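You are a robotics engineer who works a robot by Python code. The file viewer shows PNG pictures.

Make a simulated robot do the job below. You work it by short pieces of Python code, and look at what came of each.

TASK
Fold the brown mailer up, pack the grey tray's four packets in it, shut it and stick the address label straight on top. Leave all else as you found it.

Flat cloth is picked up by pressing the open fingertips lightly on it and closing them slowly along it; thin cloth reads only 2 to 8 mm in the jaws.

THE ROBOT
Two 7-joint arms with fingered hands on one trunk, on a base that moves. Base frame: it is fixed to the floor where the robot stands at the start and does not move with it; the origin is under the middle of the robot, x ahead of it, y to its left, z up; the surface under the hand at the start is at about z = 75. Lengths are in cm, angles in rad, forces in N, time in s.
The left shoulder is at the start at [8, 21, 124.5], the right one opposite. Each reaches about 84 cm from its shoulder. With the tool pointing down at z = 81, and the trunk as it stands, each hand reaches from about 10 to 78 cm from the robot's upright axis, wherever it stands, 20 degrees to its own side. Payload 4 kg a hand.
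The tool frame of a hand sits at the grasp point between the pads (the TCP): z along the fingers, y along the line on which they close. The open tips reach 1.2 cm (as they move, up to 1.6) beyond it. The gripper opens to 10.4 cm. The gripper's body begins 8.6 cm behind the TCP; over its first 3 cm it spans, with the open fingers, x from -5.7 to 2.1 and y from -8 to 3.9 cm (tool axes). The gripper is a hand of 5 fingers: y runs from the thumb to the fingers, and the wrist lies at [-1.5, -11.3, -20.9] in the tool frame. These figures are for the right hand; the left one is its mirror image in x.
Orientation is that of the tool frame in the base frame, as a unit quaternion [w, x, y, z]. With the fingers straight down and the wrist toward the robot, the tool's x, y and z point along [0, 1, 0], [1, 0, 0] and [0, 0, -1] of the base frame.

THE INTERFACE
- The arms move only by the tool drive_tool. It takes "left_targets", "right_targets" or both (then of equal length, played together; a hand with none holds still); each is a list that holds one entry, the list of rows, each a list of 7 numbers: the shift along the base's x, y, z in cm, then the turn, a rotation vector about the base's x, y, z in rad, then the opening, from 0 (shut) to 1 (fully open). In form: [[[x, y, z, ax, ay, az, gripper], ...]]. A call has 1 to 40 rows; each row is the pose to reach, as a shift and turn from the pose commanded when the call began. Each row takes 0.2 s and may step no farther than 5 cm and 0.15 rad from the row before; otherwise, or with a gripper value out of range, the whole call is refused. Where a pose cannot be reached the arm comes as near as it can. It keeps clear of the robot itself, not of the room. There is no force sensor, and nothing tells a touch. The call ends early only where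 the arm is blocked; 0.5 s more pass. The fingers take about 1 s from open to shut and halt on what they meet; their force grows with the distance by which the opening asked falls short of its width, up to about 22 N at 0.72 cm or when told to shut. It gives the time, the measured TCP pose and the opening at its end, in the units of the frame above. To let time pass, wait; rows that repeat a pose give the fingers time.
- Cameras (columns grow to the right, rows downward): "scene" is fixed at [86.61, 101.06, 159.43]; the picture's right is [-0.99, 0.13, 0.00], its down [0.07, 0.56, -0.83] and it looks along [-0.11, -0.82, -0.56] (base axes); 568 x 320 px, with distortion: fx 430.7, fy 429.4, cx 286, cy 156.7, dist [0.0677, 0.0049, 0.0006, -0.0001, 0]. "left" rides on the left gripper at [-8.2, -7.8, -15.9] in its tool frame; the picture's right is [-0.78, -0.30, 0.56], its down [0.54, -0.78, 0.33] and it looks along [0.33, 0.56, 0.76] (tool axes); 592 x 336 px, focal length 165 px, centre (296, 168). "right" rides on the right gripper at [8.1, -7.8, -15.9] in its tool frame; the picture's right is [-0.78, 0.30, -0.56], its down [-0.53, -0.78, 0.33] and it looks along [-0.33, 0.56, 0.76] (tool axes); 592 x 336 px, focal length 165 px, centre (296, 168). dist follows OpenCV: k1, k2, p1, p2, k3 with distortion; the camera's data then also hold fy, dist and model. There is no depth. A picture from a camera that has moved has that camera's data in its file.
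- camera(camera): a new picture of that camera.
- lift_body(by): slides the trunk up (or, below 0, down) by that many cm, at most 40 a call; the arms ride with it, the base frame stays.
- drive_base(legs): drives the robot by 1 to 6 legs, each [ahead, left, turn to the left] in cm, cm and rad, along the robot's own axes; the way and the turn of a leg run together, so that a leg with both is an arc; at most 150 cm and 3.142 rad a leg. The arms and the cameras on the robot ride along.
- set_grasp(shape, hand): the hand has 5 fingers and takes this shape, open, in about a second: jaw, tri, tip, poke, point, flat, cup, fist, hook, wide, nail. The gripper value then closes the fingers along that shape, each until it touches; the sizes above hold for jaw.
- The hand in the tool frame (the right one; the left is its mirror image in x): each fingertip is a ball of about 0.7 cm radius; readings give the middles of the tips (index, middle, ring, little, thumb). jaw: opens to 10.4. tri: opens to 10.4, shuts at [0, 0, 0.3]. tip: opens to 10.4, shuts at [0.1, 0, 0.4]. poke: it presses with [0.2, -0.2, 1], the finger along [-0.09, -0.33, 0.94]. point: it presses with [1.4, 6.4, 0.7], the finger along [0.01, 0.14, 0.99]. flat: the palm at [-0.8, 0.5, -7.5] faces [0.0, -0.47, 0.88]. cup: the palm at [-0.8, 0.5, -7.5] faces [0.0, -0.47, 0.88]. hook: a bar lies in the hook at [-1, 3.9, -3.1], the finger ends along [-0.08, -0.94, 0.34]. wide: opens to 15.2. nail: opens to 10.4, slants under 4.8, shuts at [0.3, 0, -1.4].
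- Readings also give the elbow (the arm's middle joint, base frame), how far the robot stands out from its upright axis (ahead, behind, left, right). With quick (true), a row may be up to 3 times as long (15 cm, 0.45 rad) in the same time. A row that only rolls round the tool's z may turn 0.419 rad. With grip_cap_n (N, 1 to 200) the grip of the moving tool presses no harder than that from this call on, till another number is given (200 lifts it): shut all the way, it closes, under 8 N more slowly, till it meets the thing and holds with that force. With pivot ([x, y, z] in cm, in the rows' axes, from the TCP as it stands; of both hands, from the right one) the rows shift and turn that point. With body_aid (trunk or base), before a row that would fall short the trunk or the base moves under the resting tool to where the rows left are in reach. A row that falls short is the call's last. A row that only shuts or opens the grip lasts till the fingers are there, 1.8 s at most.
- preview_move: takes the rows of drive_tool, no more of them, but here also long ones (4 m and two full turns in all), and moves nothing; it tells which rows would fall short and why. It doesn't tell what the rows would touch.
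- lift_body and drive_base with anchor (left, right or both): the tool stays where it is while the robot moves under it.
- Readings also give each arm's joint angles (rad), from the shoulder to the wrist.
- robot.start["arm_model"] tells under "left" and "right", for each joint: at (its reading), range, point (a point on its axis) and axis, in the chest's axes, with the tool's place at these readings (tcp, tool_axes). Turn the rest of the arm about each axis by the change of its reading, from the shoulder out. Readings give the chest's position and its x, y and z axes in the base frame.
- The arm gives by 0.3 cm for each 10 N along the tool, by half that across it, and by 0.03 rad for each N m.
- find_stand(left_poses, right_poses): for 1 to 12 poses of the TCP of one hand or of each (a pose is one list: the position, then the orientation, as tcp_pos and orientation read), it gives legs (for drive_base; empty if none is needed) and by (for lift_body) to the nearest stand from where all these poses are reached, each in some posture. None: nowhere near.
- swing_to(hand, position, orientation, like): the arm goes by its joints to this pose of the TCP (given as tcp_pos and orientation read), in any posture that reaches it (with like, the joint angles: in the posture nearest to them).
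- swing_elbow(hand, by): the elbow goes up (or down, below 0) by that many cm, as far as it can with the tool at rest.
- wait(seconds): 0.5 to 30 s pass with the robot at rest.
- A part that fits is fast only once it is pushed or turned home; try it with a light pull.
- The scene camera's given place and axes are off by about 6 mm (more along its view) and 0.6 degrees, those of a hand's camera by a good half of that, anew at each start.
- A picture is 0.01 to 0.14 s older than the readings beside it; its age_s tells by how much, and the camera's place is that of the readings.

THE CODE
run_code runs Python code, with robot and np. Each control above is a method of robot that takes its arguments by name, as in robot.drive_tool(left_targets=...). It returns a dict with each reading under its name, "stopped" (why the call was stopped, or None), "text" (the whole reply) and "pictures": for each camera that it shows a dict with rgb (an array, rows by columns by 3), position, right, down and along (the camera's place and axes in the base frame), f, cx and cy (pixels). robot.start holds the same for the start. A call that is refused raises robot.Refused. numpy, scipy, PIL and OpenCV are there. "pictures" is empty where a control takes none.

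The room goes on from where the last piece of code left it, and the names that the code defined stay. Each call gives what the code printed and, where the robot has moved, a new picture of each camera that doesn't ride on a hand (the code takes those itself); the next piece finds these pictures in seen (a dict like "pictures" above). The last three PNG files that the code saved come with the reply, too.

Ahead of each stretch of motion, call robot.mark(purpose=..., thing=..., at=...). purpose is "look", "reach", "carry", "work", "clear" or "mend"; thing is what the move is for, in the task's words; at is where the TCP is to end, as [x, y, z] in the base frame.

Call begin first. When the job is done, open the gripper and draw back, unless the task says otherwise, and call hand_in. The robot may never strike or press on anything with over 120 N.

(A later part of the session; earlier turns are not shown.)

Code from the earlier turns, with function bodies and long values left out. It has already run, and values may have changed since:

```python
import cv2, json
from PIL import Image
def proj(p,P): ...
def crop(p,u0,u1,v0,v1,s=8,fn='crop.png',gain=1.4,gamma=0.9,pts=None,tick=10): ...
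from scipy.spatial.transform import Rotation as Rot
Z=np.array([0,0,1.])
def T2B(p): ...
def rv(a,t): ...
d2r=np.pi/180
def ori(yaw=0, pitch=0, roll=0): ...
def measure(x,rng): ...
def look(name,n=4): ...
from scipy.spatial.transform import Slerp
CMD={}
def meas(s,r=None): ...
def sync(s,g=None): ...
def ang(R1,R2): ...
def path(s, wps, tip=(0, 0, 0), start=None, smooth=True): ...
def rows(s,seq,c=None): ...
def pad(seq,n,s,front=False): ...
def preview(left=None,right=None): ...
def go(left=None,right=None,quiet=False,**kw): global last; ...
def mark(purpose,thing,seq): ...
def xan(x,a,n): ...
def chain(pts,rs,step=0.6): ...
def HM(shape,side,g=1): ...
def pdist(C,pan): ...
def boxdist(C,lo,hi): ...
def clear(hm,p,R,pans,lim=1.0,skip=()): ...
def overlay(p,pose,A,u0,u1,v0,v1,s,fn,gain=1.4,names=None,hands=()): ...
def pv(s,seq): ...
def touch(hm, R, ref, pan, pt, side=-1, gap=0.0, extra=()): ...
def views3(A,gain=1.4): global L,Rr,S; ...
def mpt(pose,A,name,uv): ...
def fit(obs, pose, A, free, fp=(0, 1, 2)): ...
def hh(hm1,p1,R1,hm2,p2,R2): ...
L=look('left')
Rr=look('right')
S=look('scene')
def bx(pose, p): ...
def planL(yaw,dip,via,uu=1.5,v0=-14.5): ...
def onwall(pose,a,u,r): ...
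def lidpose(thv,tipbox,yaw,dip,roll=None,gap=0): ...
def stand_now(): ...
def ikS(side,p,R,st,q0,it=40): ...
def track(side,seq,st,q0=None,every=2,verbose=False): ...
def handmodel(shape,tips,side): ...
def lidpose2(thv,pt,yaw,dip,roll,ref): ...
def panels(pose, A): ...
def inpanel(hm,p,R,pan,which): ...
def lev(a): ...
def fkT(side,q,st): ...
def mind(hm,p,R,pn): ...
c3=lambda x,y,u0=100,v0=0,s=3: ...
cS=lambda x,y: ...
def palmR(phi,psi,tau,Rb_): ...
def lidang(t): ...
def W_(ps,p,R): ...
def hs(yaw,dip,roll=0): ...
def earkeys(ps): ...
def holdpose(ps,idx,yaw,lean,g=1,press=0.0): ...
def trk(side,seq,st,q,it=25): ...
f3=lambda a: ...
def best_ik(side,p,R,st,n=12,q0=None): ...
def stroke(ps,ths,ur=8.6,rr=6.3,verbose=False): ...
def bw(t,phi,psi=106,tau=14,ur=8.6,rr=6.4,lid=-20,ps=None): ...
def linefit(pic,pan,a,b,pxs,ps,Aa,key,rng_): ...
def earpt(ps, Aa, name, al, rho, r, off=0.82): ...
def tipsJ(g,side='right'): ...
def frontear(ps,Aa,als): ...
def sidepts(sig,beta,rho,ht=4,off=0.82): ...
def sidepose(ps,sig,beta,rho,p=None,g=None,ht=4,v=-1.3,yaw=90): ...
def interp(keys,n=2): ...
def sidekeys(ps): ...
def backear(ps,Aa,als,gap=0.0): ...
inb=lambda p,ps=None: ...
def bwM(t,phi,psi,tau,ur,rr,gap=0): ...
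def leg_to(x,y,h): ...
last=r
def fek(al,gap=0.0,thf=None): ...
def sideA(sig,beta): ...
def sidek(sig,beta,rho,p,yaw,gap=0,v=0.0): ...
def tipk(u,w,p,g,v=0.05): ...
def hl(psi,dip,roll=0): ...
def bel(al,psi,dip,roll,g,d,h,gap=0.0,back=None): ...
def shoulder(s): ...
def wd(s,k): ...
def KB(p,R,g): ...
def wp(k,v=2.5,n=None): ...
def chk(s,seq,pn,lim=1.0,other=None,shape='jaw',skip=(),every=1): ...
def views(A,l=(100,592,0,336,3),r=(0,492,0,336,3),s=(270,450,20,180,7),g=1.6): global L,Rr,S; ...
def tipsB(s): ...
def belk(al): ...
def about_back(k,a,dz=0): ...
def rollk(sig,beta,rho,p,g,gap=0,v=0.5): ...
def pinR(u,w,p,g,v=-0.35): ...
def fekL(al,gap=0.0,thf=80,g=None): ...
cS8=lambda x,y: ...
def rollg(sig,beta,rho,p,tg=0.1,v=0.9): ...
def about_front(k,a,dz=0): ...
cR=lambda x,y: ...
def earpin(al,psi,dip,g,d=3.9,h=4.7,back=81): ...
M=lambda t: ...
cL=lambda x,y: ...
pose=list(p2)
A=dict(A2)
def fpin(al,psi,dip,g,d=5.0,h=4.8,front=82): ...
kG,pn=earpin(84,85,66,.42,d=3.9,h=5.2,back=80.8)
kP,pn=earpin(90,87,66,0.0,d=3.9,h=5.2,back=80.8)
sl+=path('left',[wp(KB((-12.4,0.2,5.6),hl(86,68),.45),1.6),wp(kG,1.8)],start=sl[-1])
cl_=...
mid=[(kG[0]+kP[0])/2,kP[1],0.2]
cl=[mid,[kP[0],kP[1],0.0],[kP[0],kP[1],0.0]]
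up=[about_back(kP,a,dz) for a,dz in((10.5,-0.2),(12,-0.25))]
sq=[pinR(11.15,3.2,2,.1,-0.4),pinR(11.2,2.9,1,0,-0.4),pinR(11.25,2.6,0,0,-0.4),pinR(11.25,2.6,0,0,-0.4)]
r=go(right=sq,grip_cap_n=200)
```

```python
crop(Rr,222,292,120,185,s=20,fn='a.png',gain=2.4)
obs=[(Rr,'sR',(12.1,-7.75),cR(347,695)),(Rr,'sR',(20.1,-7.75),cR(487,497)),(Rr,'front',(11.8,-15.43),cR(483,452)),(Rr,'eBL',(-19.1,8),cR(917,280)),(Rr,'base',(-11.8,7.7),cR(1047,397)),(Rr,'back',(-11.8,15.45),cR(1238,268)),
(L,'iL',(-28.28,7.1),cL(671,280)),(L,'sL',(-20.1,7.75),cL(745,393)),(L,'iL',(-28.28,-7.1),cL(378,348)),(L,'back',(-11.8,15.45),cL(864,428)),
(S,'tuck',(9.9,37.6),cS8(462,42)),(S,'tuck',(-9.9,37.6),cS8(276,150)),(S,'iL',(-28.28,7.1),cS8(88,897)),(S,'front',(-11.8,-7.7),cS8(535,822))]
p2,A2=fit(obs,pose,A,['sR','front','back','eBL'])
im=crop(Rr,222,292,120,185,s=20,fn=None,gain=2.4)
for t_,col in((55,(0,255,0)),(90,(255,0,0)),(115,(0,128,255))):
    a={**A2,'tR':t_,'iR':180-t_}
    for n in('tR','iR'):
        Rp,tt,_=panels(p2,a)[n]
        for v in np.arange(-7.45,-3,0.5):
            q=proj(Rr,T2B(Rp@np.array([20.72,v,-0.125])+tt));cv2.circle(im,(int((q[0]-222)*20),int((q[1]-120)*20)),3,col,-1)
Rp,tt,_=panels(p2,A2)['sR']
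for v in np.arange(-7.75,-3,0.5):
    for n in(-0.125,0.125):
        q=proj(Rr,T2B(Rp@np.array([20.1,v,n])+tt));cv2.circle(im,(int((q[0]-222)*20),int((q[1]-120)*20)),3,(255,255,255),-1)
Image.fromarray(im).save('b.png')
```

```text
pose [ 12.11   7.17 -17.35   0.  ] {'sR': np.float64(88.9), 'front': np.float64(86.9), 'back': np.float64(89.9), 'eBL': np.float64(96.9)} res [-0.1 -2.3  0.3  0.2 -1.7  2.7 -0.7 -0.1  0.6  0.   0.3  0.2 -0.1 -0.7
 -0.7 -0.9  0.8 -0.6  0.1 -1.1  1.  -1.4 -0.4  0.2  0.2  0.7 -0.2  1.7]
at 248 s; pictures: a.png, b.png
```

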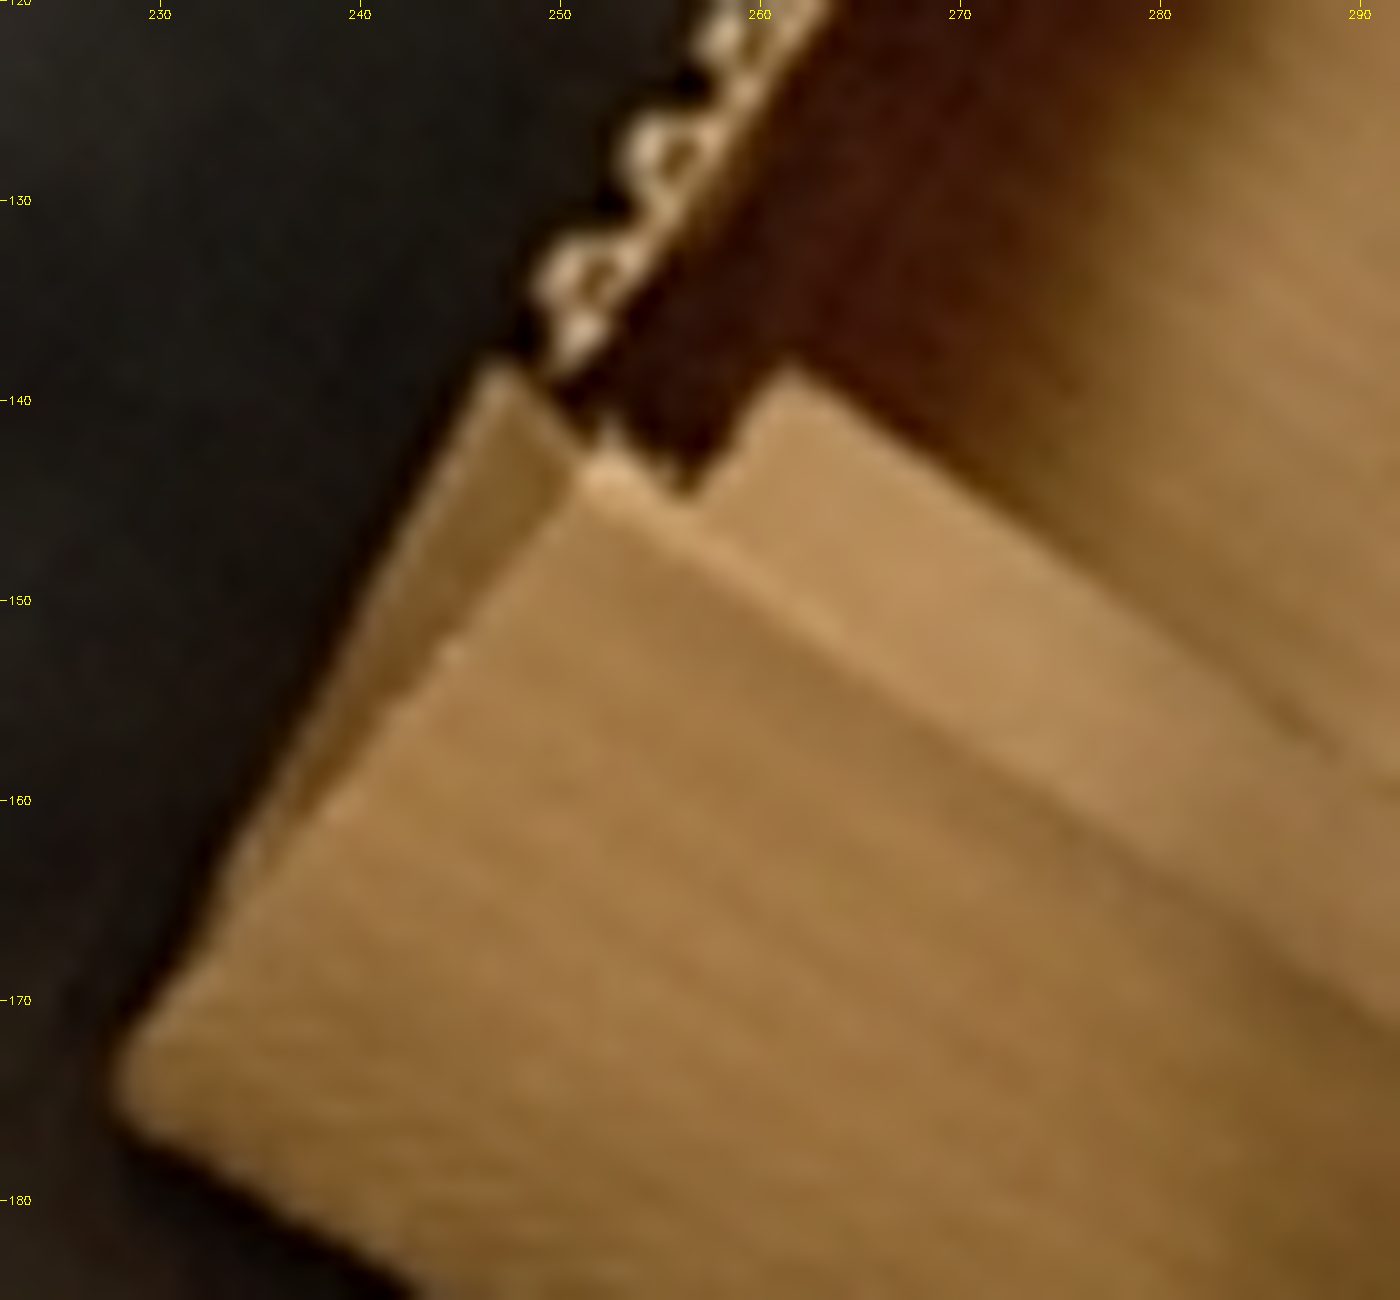

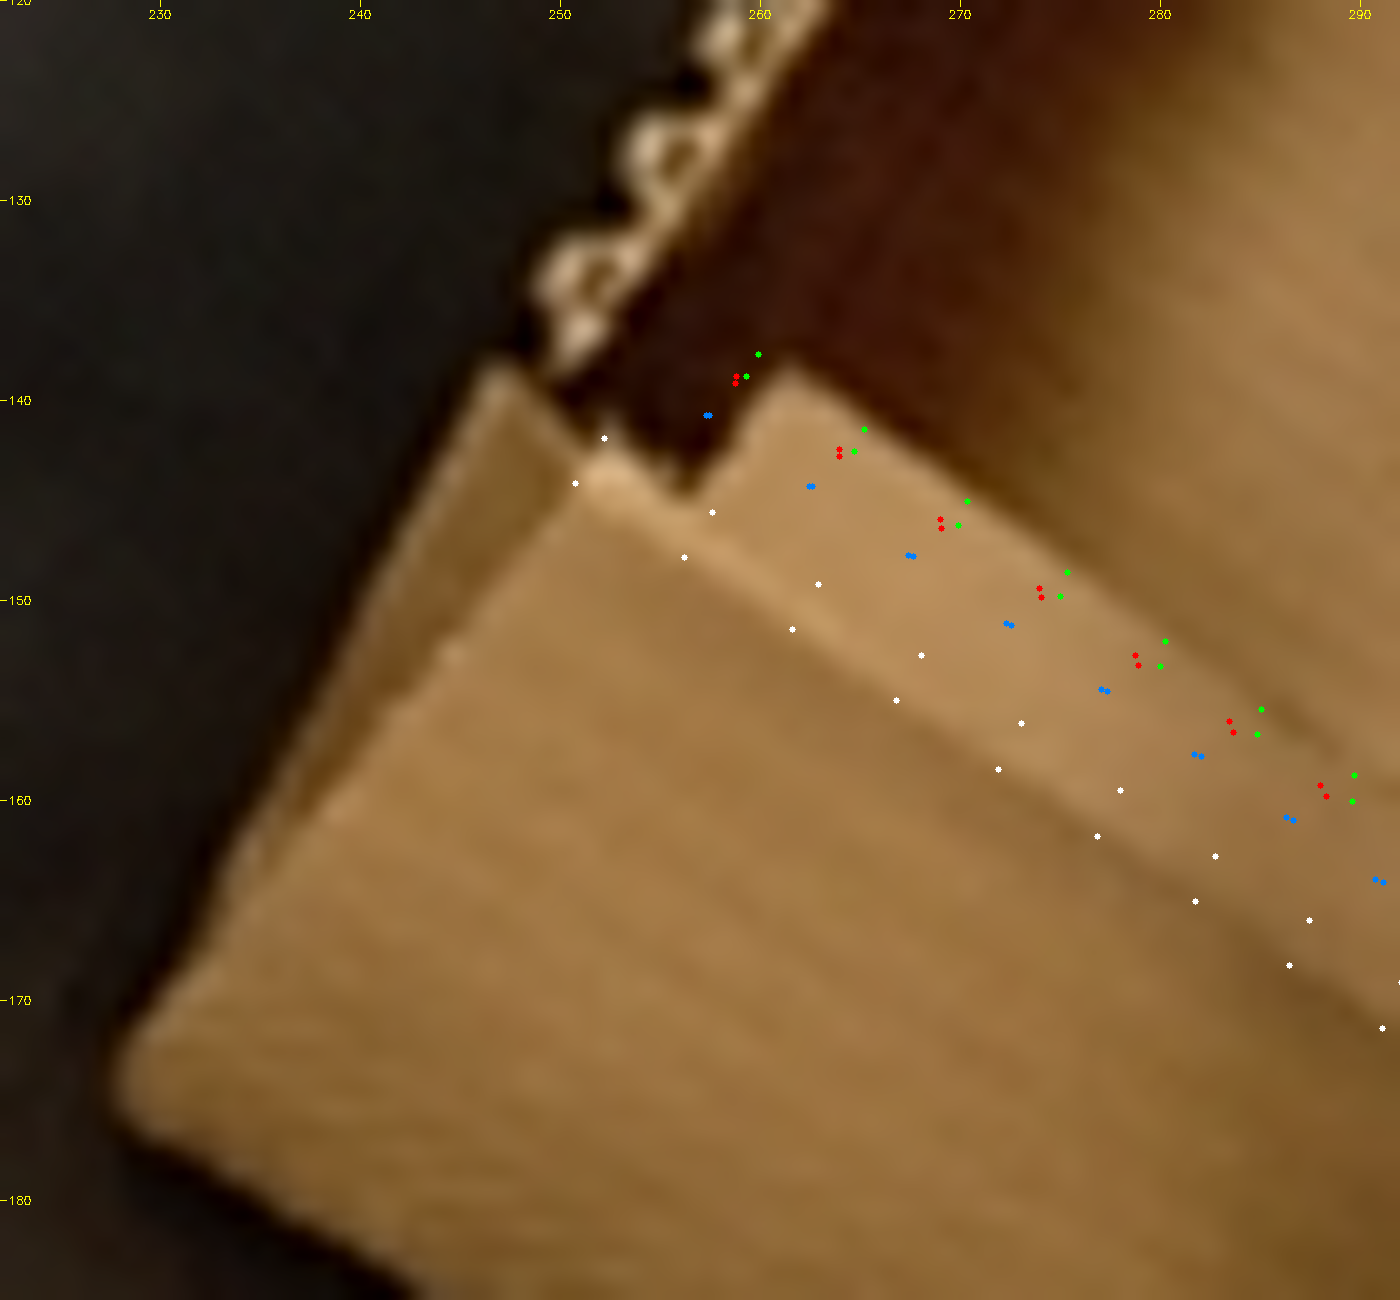

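```python
pose=list(p2);Rb=rv(Z,pose[2]*d2r);A.update(A2);A.update(tR=90,iR=90)
print(inb(meas('right')[0]),inb(CMD['right'][0]),tipsB('right'))
k=list(CMD['right']);pm=meas('right')[0]
dn=[[k[0]-Z*0.3,k[1],0],[k[0]-Z*0.6,k[1],0]]
mark('work','brown mailer: right inner wall, tabs into slots',dn)
r=go(right=dn,quiet=True);print('pressed',(meas('right')[0]-CMD['right'][0]).round(2),tipsB('right'),r['right_gripper_width']);print([l for l in r['text'].split('\n') if l.split(':')[0] not in last])
R_pressed=look('right')
c=inb(meas('right')[0])
tst=[[bx(pose,(11.8,c[1],c[2]-0.1)),k[1],0.06],[bx(pose,(11.8,c[1],c[2])),k[1],0.22]]
mark('work','brown mailer: check that the right tabs hold',tst)
go(right=tst)
views(A,l=(120,450,60,300,4),r=(170,420,60,270,6),s=(280,430,20,170,8),g=1.8);print(tipsB('right'),tipsB('left'))
```

```text
[12.1207317  -0.27191452  3.53      ] [12.34873679 -0.48699779  2.6       ] [[11.01 -0.91  3.22]
 [10.95  0.89  3.38]
 [10.82  2.43  3.66]
 [10.83  4.04  4.72]
 [12.82 -0.23  3.47]]
pressed [0.05 0.07 1.46] [[11.38 -1.    3.23]
 [11.21  0.75  3.32]
 [11.07  2.29  3.6 ]
 [11.09  3.9   4.65]
 [13.09 -0.44  3.43]] 1.51
[]
stopped: None t 250.1
left [ 2.56 13.43  4.91] y [-0.94  0.33  0.01] z [ 0.19  0.56 -0.81] w 0.0 q [-0.14  1.47 -2.14  0.72  0.94 -0.89  2.48] elb [ -4. -27.  35.]
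right [23.16  3.41  3.59] y [-0.96  0.29 -0.  ] z [ 0. -0. -1.] w 2.01 q [ 0.68  0.83 -0.91  1.31  1.06 -1.34 -0.69] elb [ 51. -22.  15.]
left err [-0.14 -0.01  0.15] 0.001 tips [[-0.94, 0.62, 0.38], [1.09, 0.42, 0.28], [2.75, 0.15, -0.05], [4.31, 0.27, -1.23], [-0.19, -0.65, 0.13]]
right err [-0.09  0.15  0.13] 0.006 tips [[0.58, 1.57, 0.33], [-1.11, 1.51, 0.24], [-2.65, 1.6, -0.14], [-4.32, 1.62, -1.15], [0.15, -1.23, 0.18]]
[[10.11 -0.89  3.26]
 [10.15  0.8   3.34]
 [10.04  2.34  3.72]
 [10.    4.01  4.72]
 [12.9  -0.43  3.41]] [[-11.56   4.13   5.16]
 [-11.44   2.43   4.05]
 [-11.24   0.88   3.34]
 [-11.43  -1.07   3.38]
 [-10.33   3.33   4.91]]
at 250 s; pictures: scene, a.png, b.png, c.png
```

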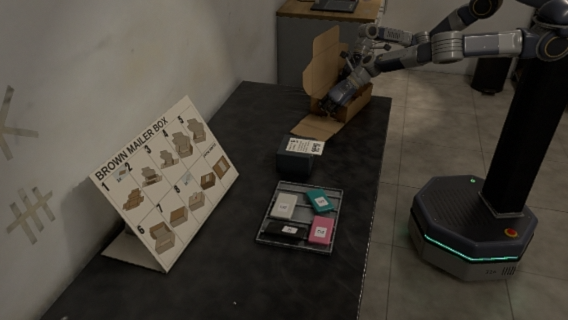

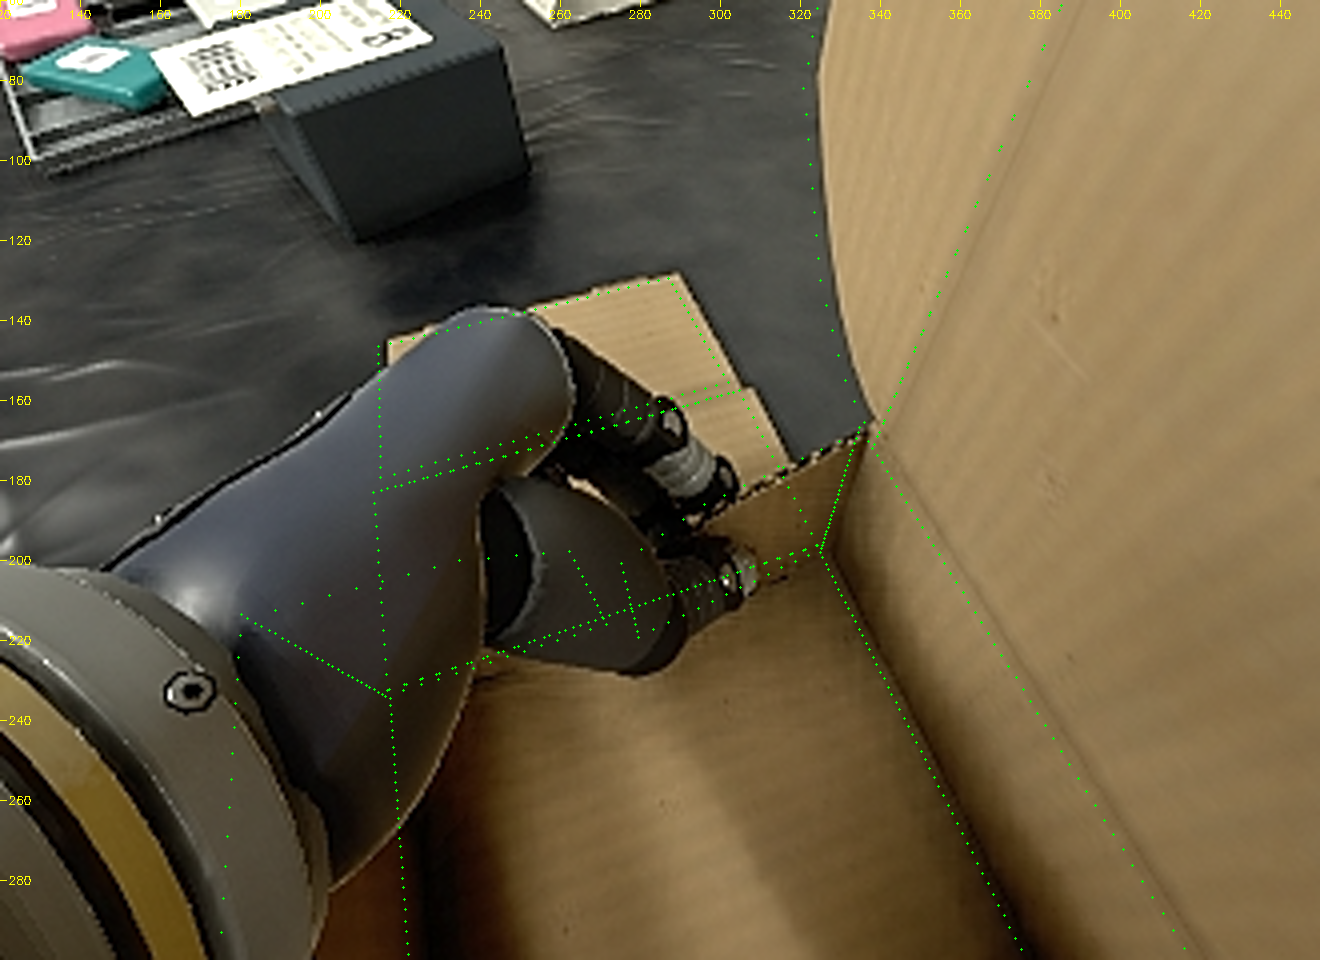

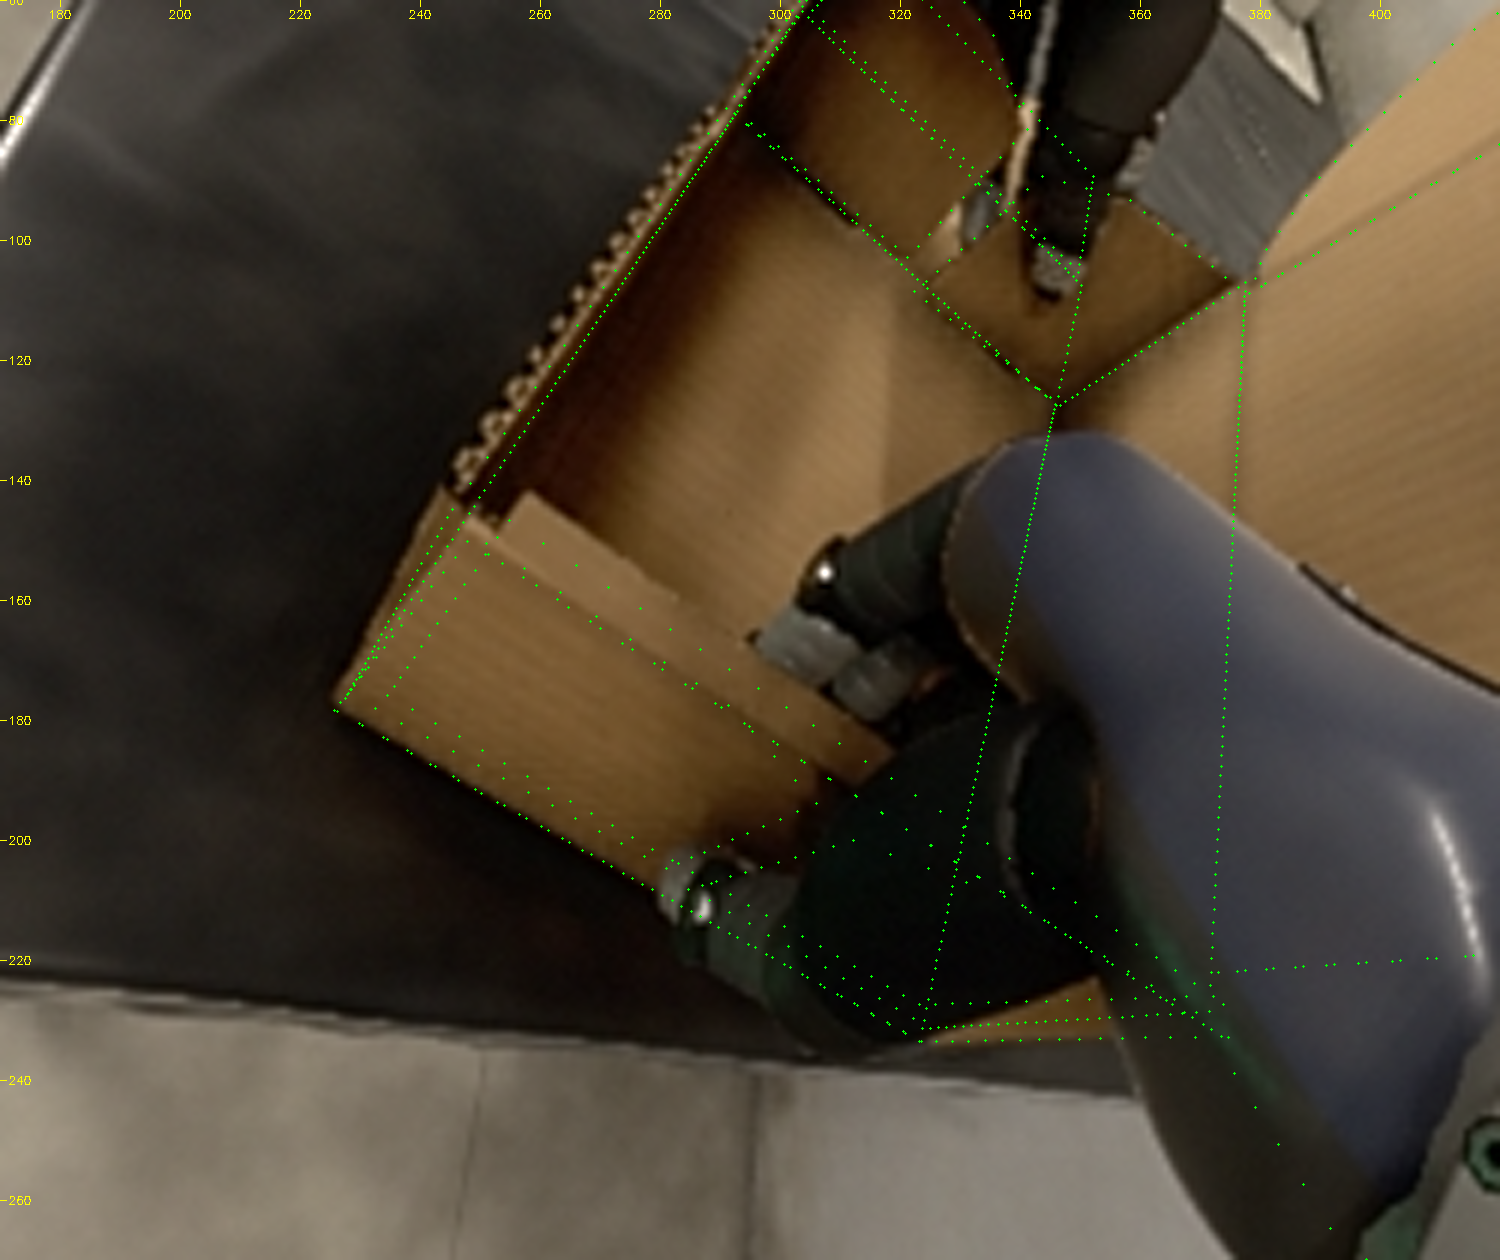

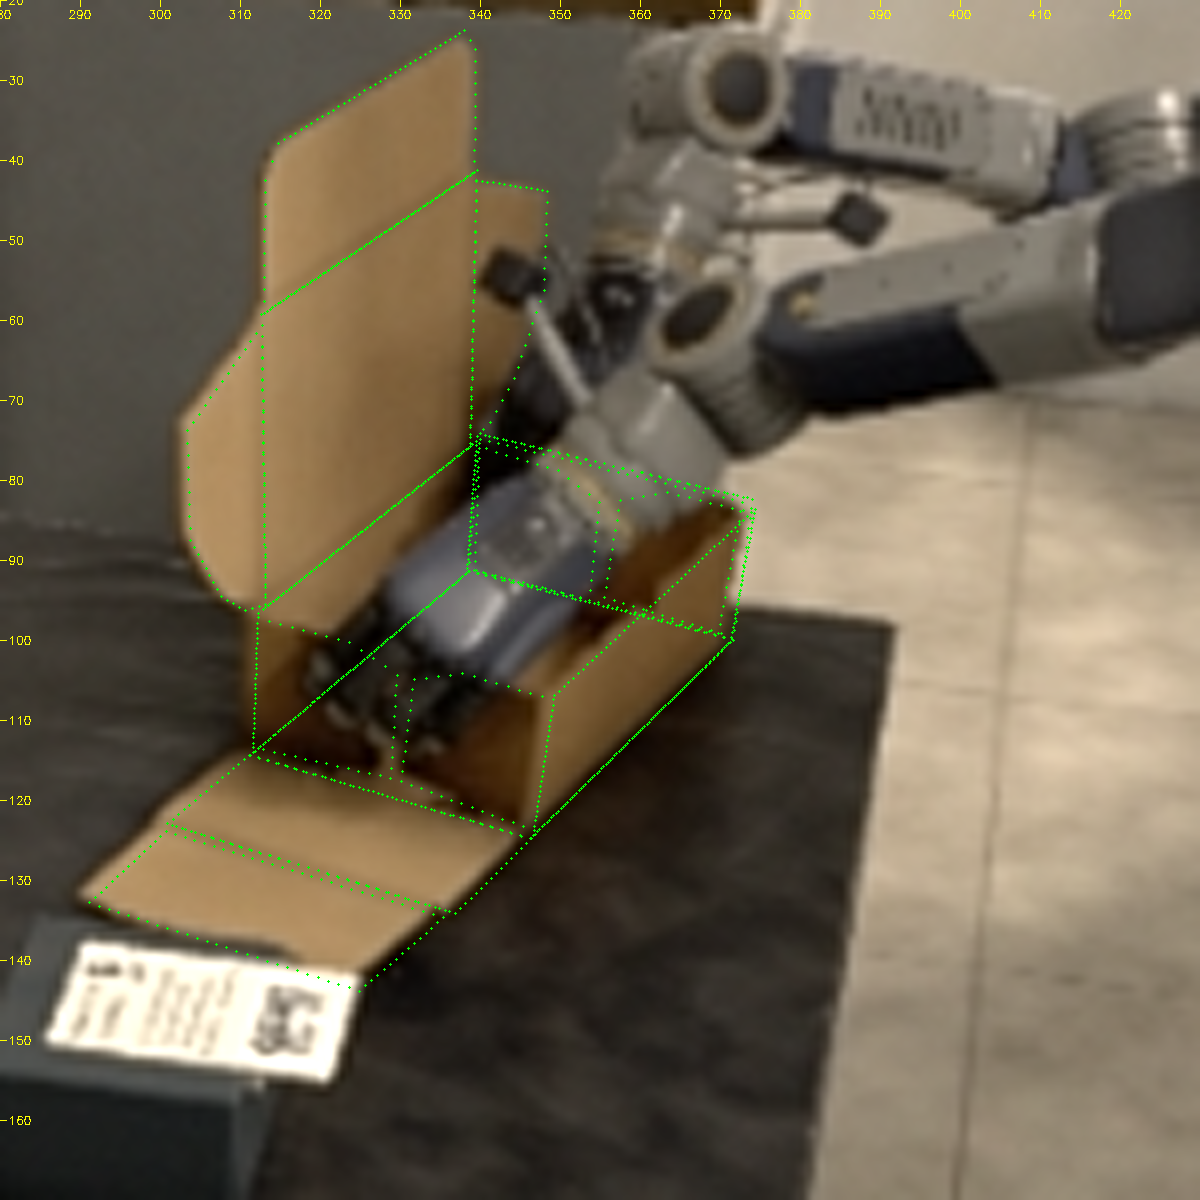

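```python
r=robot.camera(camera='right');print(r.get('right_fingertips'),r.get('right_gripper_width'))
k=list(CMD['right'])
tst=[[k[0],k[1],0.42]]
go(right=tst)
views(A,l=(120,450,60,300,4),r=(170,420,60,270,6),s=(320,400,60,130,15),g=1.8);print(tipsB('right'))
```

```text
None None
stopped: None t 251.4
left [ 2.68 13.37  4.8 ] y [-0.94  0.34  0.01] z [ 0.19  0.55 -0.81] w 0.0 q [-0.14  1.47 -2.14  0.72  0.94 -0.89  2.48] elb [ -5. -26.  35.]
right [23.35  3.46  3.62] y [-0.96  0.29 -0.  ] z [ 0. -0. -1.] w 4.6 q [ 0.68  0.83 -0.91  1.31  1.06 -1.34 -0.69] elb [ 51. -22.  15.]
left err [-0.02 -0.07  0.04] 0.008 tips [[-0.95, 0.38, 0.46], [1.09, 0.42, 0.28], [2.71, 0.28, -0.18], [4.31, 0.27, -1.23], [-0.11, -0.85, 0.37]]
right err [0.09 0.2  0.16] 0.006 tips [[0.58, 2.96, 0.39], [-1.11, 3.14, 0.4], [-2.79, 2.89, 0.02], [-4.3, 3.21, -1.18], [-0.05, -3.03, 0.3]]
[[ 8.88 -0.8   3.22]
 [ 8.68  0.89  3.21]
 [ 8.91  2.57  3.58]
 [ 8.57  4.08  4.78]
 [14.86 -0.11  3.33]]
at 251 s; pictures: scene, a.png, b.png, c.png
```

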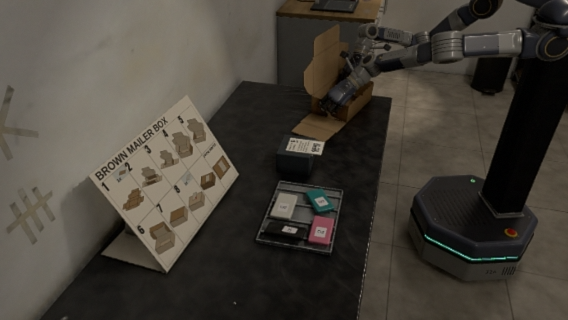

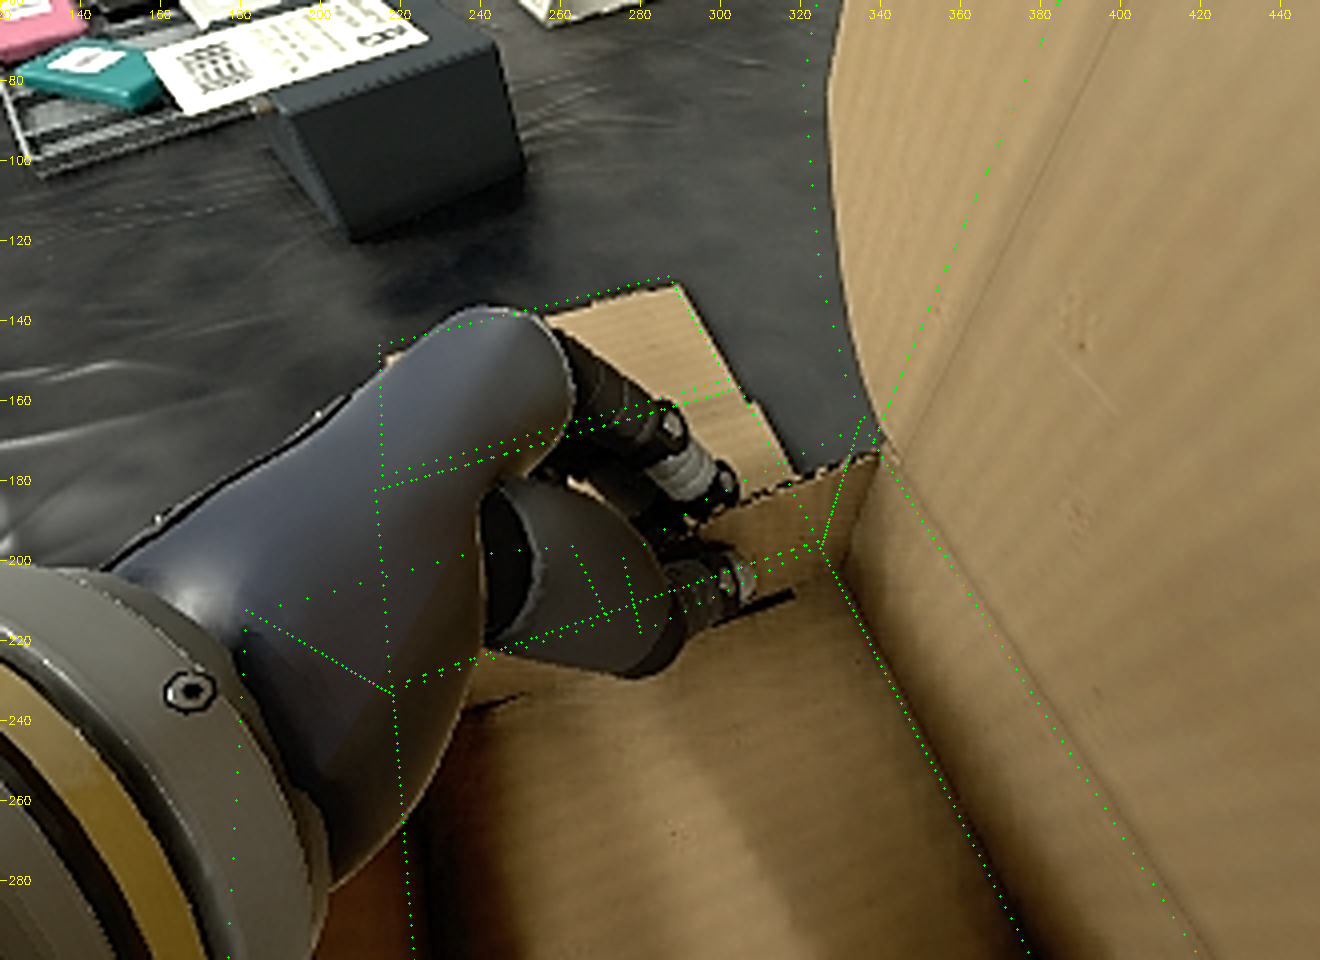

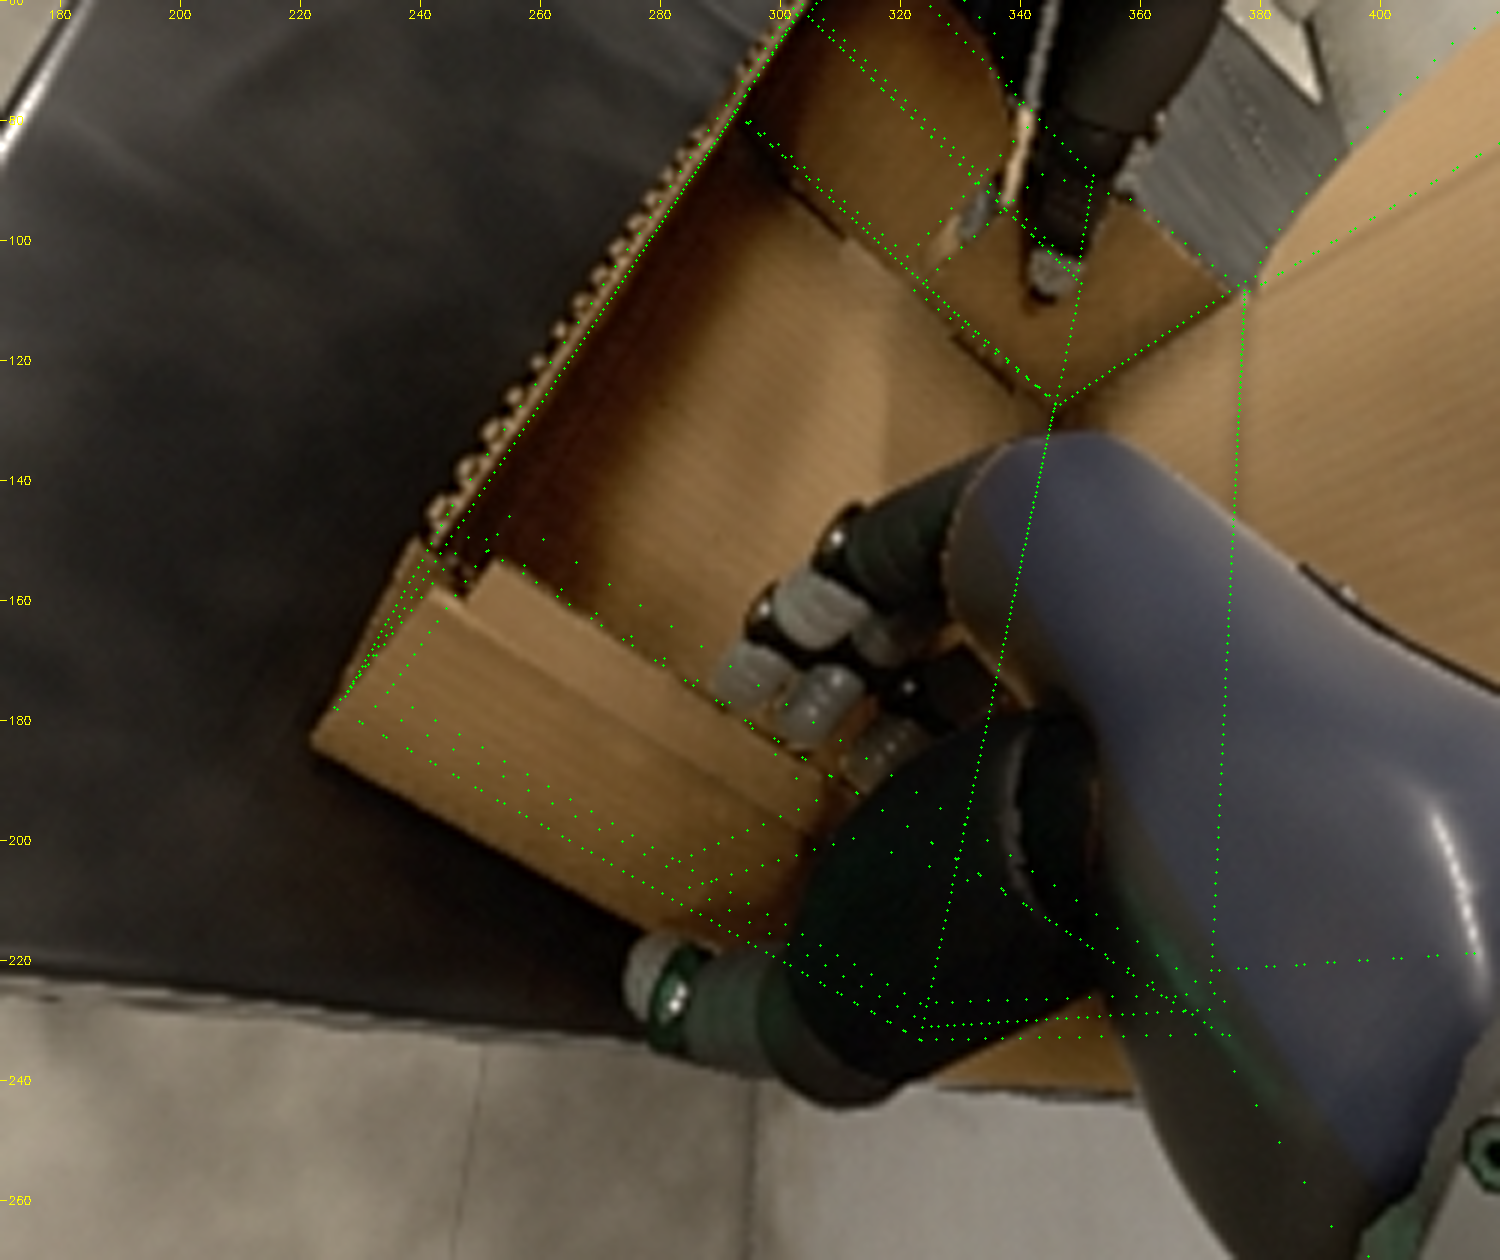

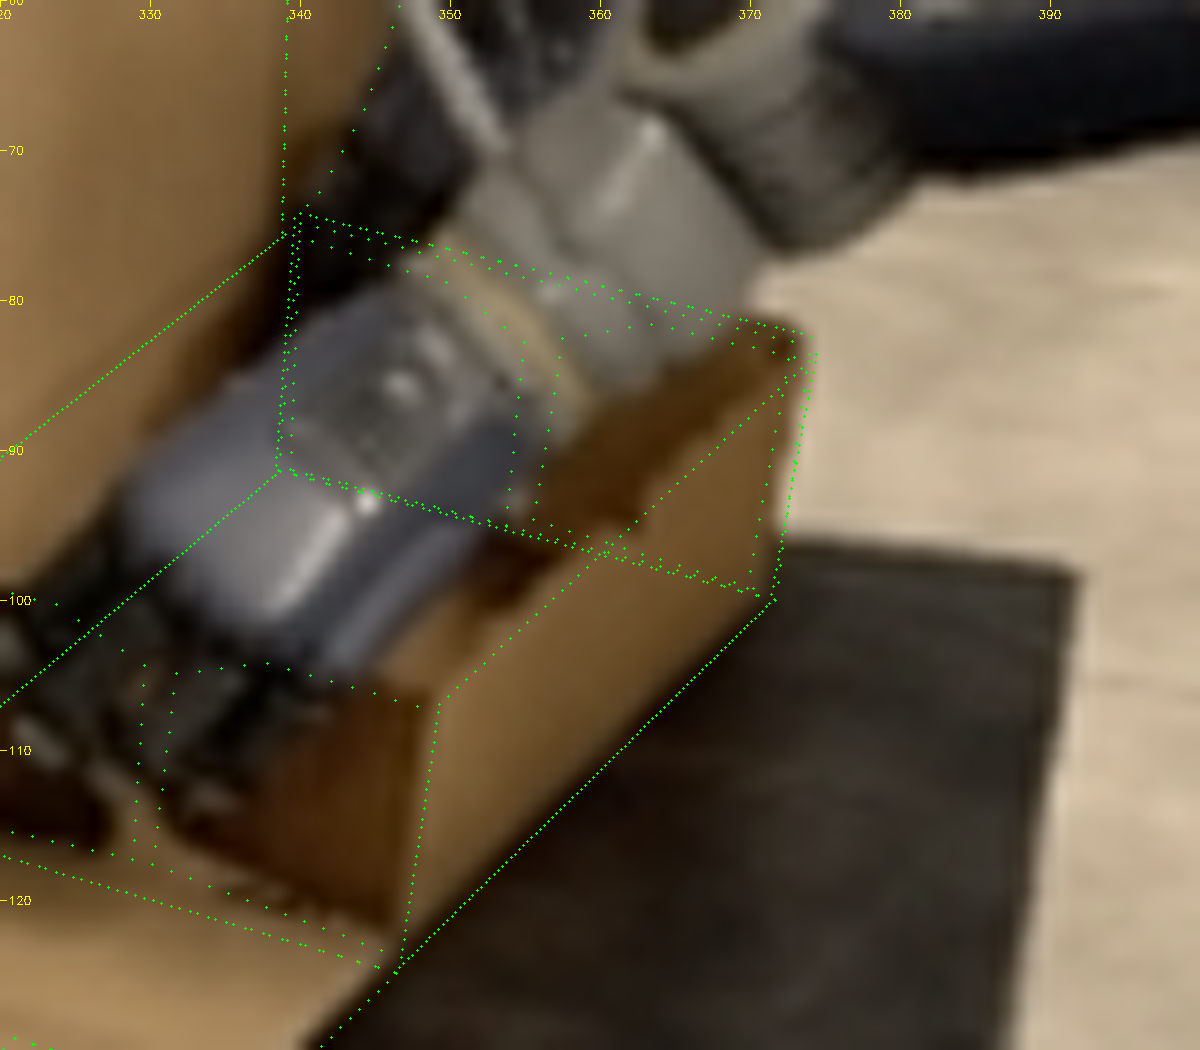

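```python
obs=[(Rr,'sR',(12.1,-7.75),cR(311,742)),(Rr,'sR',(20.1,-7.75),cR(430,590)),(Rr,'front',(11.8,-15.43),cR(437,522)),(Rr,'eBL',(-19.1,8),cR(922,277)),(Rr,'base',(-11.8,7.7),cR(1054,408)),(Rr,'back',(-11.8,15.45),cR(1240,287)),
(L,'iL',(-28.28,7.1),cL(678,285)),(L,'sL',(-20.1,7.75),cL(757,405)),(L,'iL',(-28.28,-7.1),cL(387,355)),(L,'back',(-11.8,15.45),cL(882,450))]
p2,A2=fit(obs,pose,A,['sR','front','back','eBL'])
pose=list(p2);Rb=rv(Z,pose[2]*d2r);A.update(A2);A.update(sR=90,tR=70,iR=110)
print(inb(meas('right')[0]),tipsB('right'),inb(CMD['left'][0]))
def presskL(u,v,w,yaw=0,p=32,g=0.6):
    R=Rb@ori(yaw,p);return [bx(pose,(u,v,w))-R@tipsJ(g,'left')[1],R,g]
kT=presskL(11.45,-5.4,10.6,-8)
kRt=pinR(11.8,3.2,0,0.05,-0.2);hmR_=HM('jaw','right',.07)
k0=list(CMD['left'])
R0=Rb.T@k0[1];R1=Rb.T@kT[1];Rm=Slerp([0,1],Rot.from_matrix([R0,R1]));print(ang(R0,R1));M=lambda t:Rm(t).as_matrix()
kV=KB((-3,-5,12.5),ori(-12,14),.5)
t1=path('left',[wp([k0[0]+Z*0.3,k0[1],.25],1,2),wp(KB((-11.8,2.6,9.5),M(0.08),.35),2.4),wp(KB((-9,-1,12.5),M(0.45),.45),3),wp(kV,3)])
t2=path('left',[wp(presskL(7,-6.2,15,-10,27),2.6),wp(presskL(11.2,-5.7,12.6,-8,32),2.2),wp(kT,1.5)],start=t1[-1])
pn=panels(pose,A)
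chk('left',t1+t2,pn,1.5,(hmR_,kRt[0],kRt[1]))
print(pv('left',t1+t2))
cam=kV[0]+kV[1]@np.array([-8.2,-7.8,-15.9]);print('cam',inb(cam))
for q in((11.47,4,0),(11.47,-4,0)):
    d=kV[1].T@(bx(pose,q)-cam);z=d@[.33,.56,.76];print(296+165*(d@[-.78,-.3,.56])/z,168+165*(d@[.54,-.78,.33])/z,z)
```

```text
pose [ 12.79   7.02 -17.95   0.  ] {'sR': np.float64(86.6), 'front': np.float64(87.1), 'back': np.float64(90.9), 'eBL': np.float64(82.6)} res [ 0.5 -1.6 -0.4 -0.3 -1.6  2.5  0.2  0.1  0.1  2.8  1.   1.5  0.5 -0.2
 -1.3 -1.5  0.3 -0.6 -1.7 -1.8]
[11.13950697 -0.13353026  3.62      ] [[ 8.19 -0.78  3.22]
 [ 7.98  0.91  3.21]
 [ 8.19  2.6   3.58]
 [ 7.84  4.1   4.78]
 [14.17 -0.02  3.33]] [-11.57732056   2.99920743   4.75709749]
1.6602849077200859
0 [-11.6   3.    4.8] wd 54.7 ['eFL-palm 0.7', 'eBL-ring -0.4'] wrist/palm 10.8
1 [-11.6   3.    5. ] wd 54.7 ['eFL-palm 0.9', 'eBL-ring 0.2'] wrist/palm 10.9
2 [-11.7   2.9   6.8] wd 53.7 ['eBL-middle 0.7'] wrist/palm 12.2
3 [-11.8   2.6   9.4] wd 52.4 [] wrist/palm 13.9
4 [-11.6   2.2  10.4] wd 51.0 [] wrist/palm 14.9
5 [-11.    1.4  11.3] wd 49.3 [] thumb/middle 14.9
6 [-10.3   0.5  12. ] wd 47.6 [] thumb/middle 14.5
7 [-9.6 -0.4 12.4] wd 46.1 [] thumb/middle 14.0
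8 [-8.9 -1.1 12.5] wd 45.1 [] thumb/middle 13.8
9 [-8.3 -1.7 12.5] wd 44.6 [] thumb/middle 13.6
10 [-7.6 -2.3 12.5] wd 44.3 [] thumb/index 13.5
11 [-6.9 -2.8 12.5] wd 44.2 [] thumb/index 13.3
12 [-6.2 -3.3 12.5] wd 44.2 [] thumb/index 13.2
13 [-5.4 -3.8 12.5] wd 44.4 [] index/middle 12.4
14 [-4.6 -4.3 12.5] wd 44.8 [] index/middle 11.3
15 [-3.8 -4.6 12.5] wd 45.3 [] index/middle 10.2
16 [-3.  -5.  12.5] wd 45.9 [] index/middle 9.1
17 [-0.6 -6.7 13.1] wd 42.7 [] index/palm 7.4
18 [ 1.6 -8.1 13.4] wd 40.0 [] index/palm 6.1
19 [ 3.8 -9.2 13.6] wd 37.8 [] index/palm 5.4
20 [ 5.8 -9.8 13.6] wd 36.2 [] index/palm 5.0
21 [ 7.6 -9.9 13.6] wd 35.3 [] index/palm 4.7
22 [ 9.7 -9.7 12.9] wd 35.0 [] index/palm 3.9
23 [11.4 -9.4 11.6] wd 35.3 [] middle/palm 3.0
24 [12.  -9.2 10.3] wd 35.8 [] ring/palm 2.7
25 [12.1 -9.   8.9] wd 36.6 [] middle/palm 2.3
every row is in reach
cam [  2.64752648 -17.87029849  26.04071126]
378.5008087252831 143.2811814780958 31.21895992134964
415.7216726479838 166.16696804909967 24.97939618514345
at 251 s; pictures: scene
```

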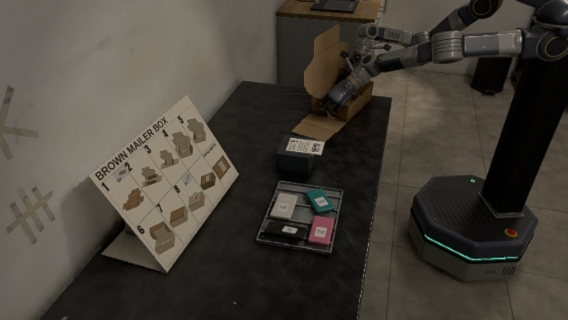

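```python
sq=[pinR(11.45,3.5,0,.28,-0.15),pinR(11.8,3.3,0,.14,-0.2),pinR(12.05,3.1,0,0,-0.2),pinR(12.05,2.9,0,0,-0.2)]
mark('work','brown mailer: right inner wall',sq)
r=go(right=sq,quiet=True,grip_cap_n=14);print(tipsB('right'),(meas('right')[0]-CMD['right'][0]).round(2),[l for l in r['text'].split('\n') if l.split(':')[0] not in last])
kV=KB((-5,-1.3,12),ori(-15,5),.5)
R1=Rb.T@kV[1];Rm=Slerp([0,1],Rot.from_matrix([R0,R1]));print(ang(R0,R1))
t1=path('left',[wp([k0[0]+Z*0.3,k0[1],.25],1,2),wp(KB((-11.9,2.6,9.5),M(0.08),.35),2.4),wp(KB((-10,0.3,12),M(0.45),.45),3),wp(kV,3)])
for i,k in enumerate(t1):
    c=clear(HM('jaw','left',k[2]),k[0],k[1],pn,1.2)
    if c:print(i,c)
print(pv('left',t1))
mark('reach','brown mailer: top of the right wall',[kT])
go(left=t1)
A.update(eBL=78)
views(A,l=(300,500,60,220,7),r=(170,420,60,270,6),s=(280,430,20,170,8),g=2.2);crop(L,300,500,60,220,s=7,fn='b.png',gain=2.6,gamma=0.8);print(tipsB('right'))
```

```text
[[10.25 -0.6   2.75]
 [10.34  1.15  2.69]
 [10.26  2.69  3.05]
 [10.    4.29  4.12]
 [12.85 -0.04  2.98]] [0.04 0.25 0.09] []
1.852922065972162
0 ['eFL-palm 0.7', 'eBL-ring -0.4']
1 ['eFL-palm 0.9', 'eBL-ring 0.2']
2 ['eBL-middle 0.8']
every row is in reach
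stopped: None t 258.3
left [ 7.61  7.51 12.  ] y [0.54 0.84 0.08] z [ 0.05  0.07 -1.  ] w 5.12 q [ 0.15  1.57 -1.76  0.85  1.92 -0.72 -0.34] elb [-13. -30.  37.]
right [24.17  3.38  3.01] y [-0.95  0.31 -0.  ] z [ 0.   -0.01 -1.  ] w 1.51 q [ 0.71  0.81 -0.91  1.33  1.04 -1.34 -0.69] elb [ 52. -23.  15.]
left err [-0.02  0.18  0.  ] 0.007 tips [[-0.61, 3.18, 0.44], [1.08, 3.42, 0.38], [2.76, 3.36, -0.05], [4.23, 3.52, -1.2], [0.01, -3.29, 0.31]]
right err [-0.02  0.26  0.11] 0.007 tips [[0.61, 1.42, 0.15], [-1.06, 1.31, 0.4], [-2.64, 1.76, -0.08], [-4.28, 1.38, -1.24], [0.17, -0.73, 0.09]]
[[10.53 -0.56  2.86]
 [10.64  1.11  2.6 ]
 [10.19  2.69  3.07]
 [10.57  4.33  4.22]
 [12.68 -0.13  2.92]]
at 258 s; pictures: scene, a.png, c.png, b.png
```

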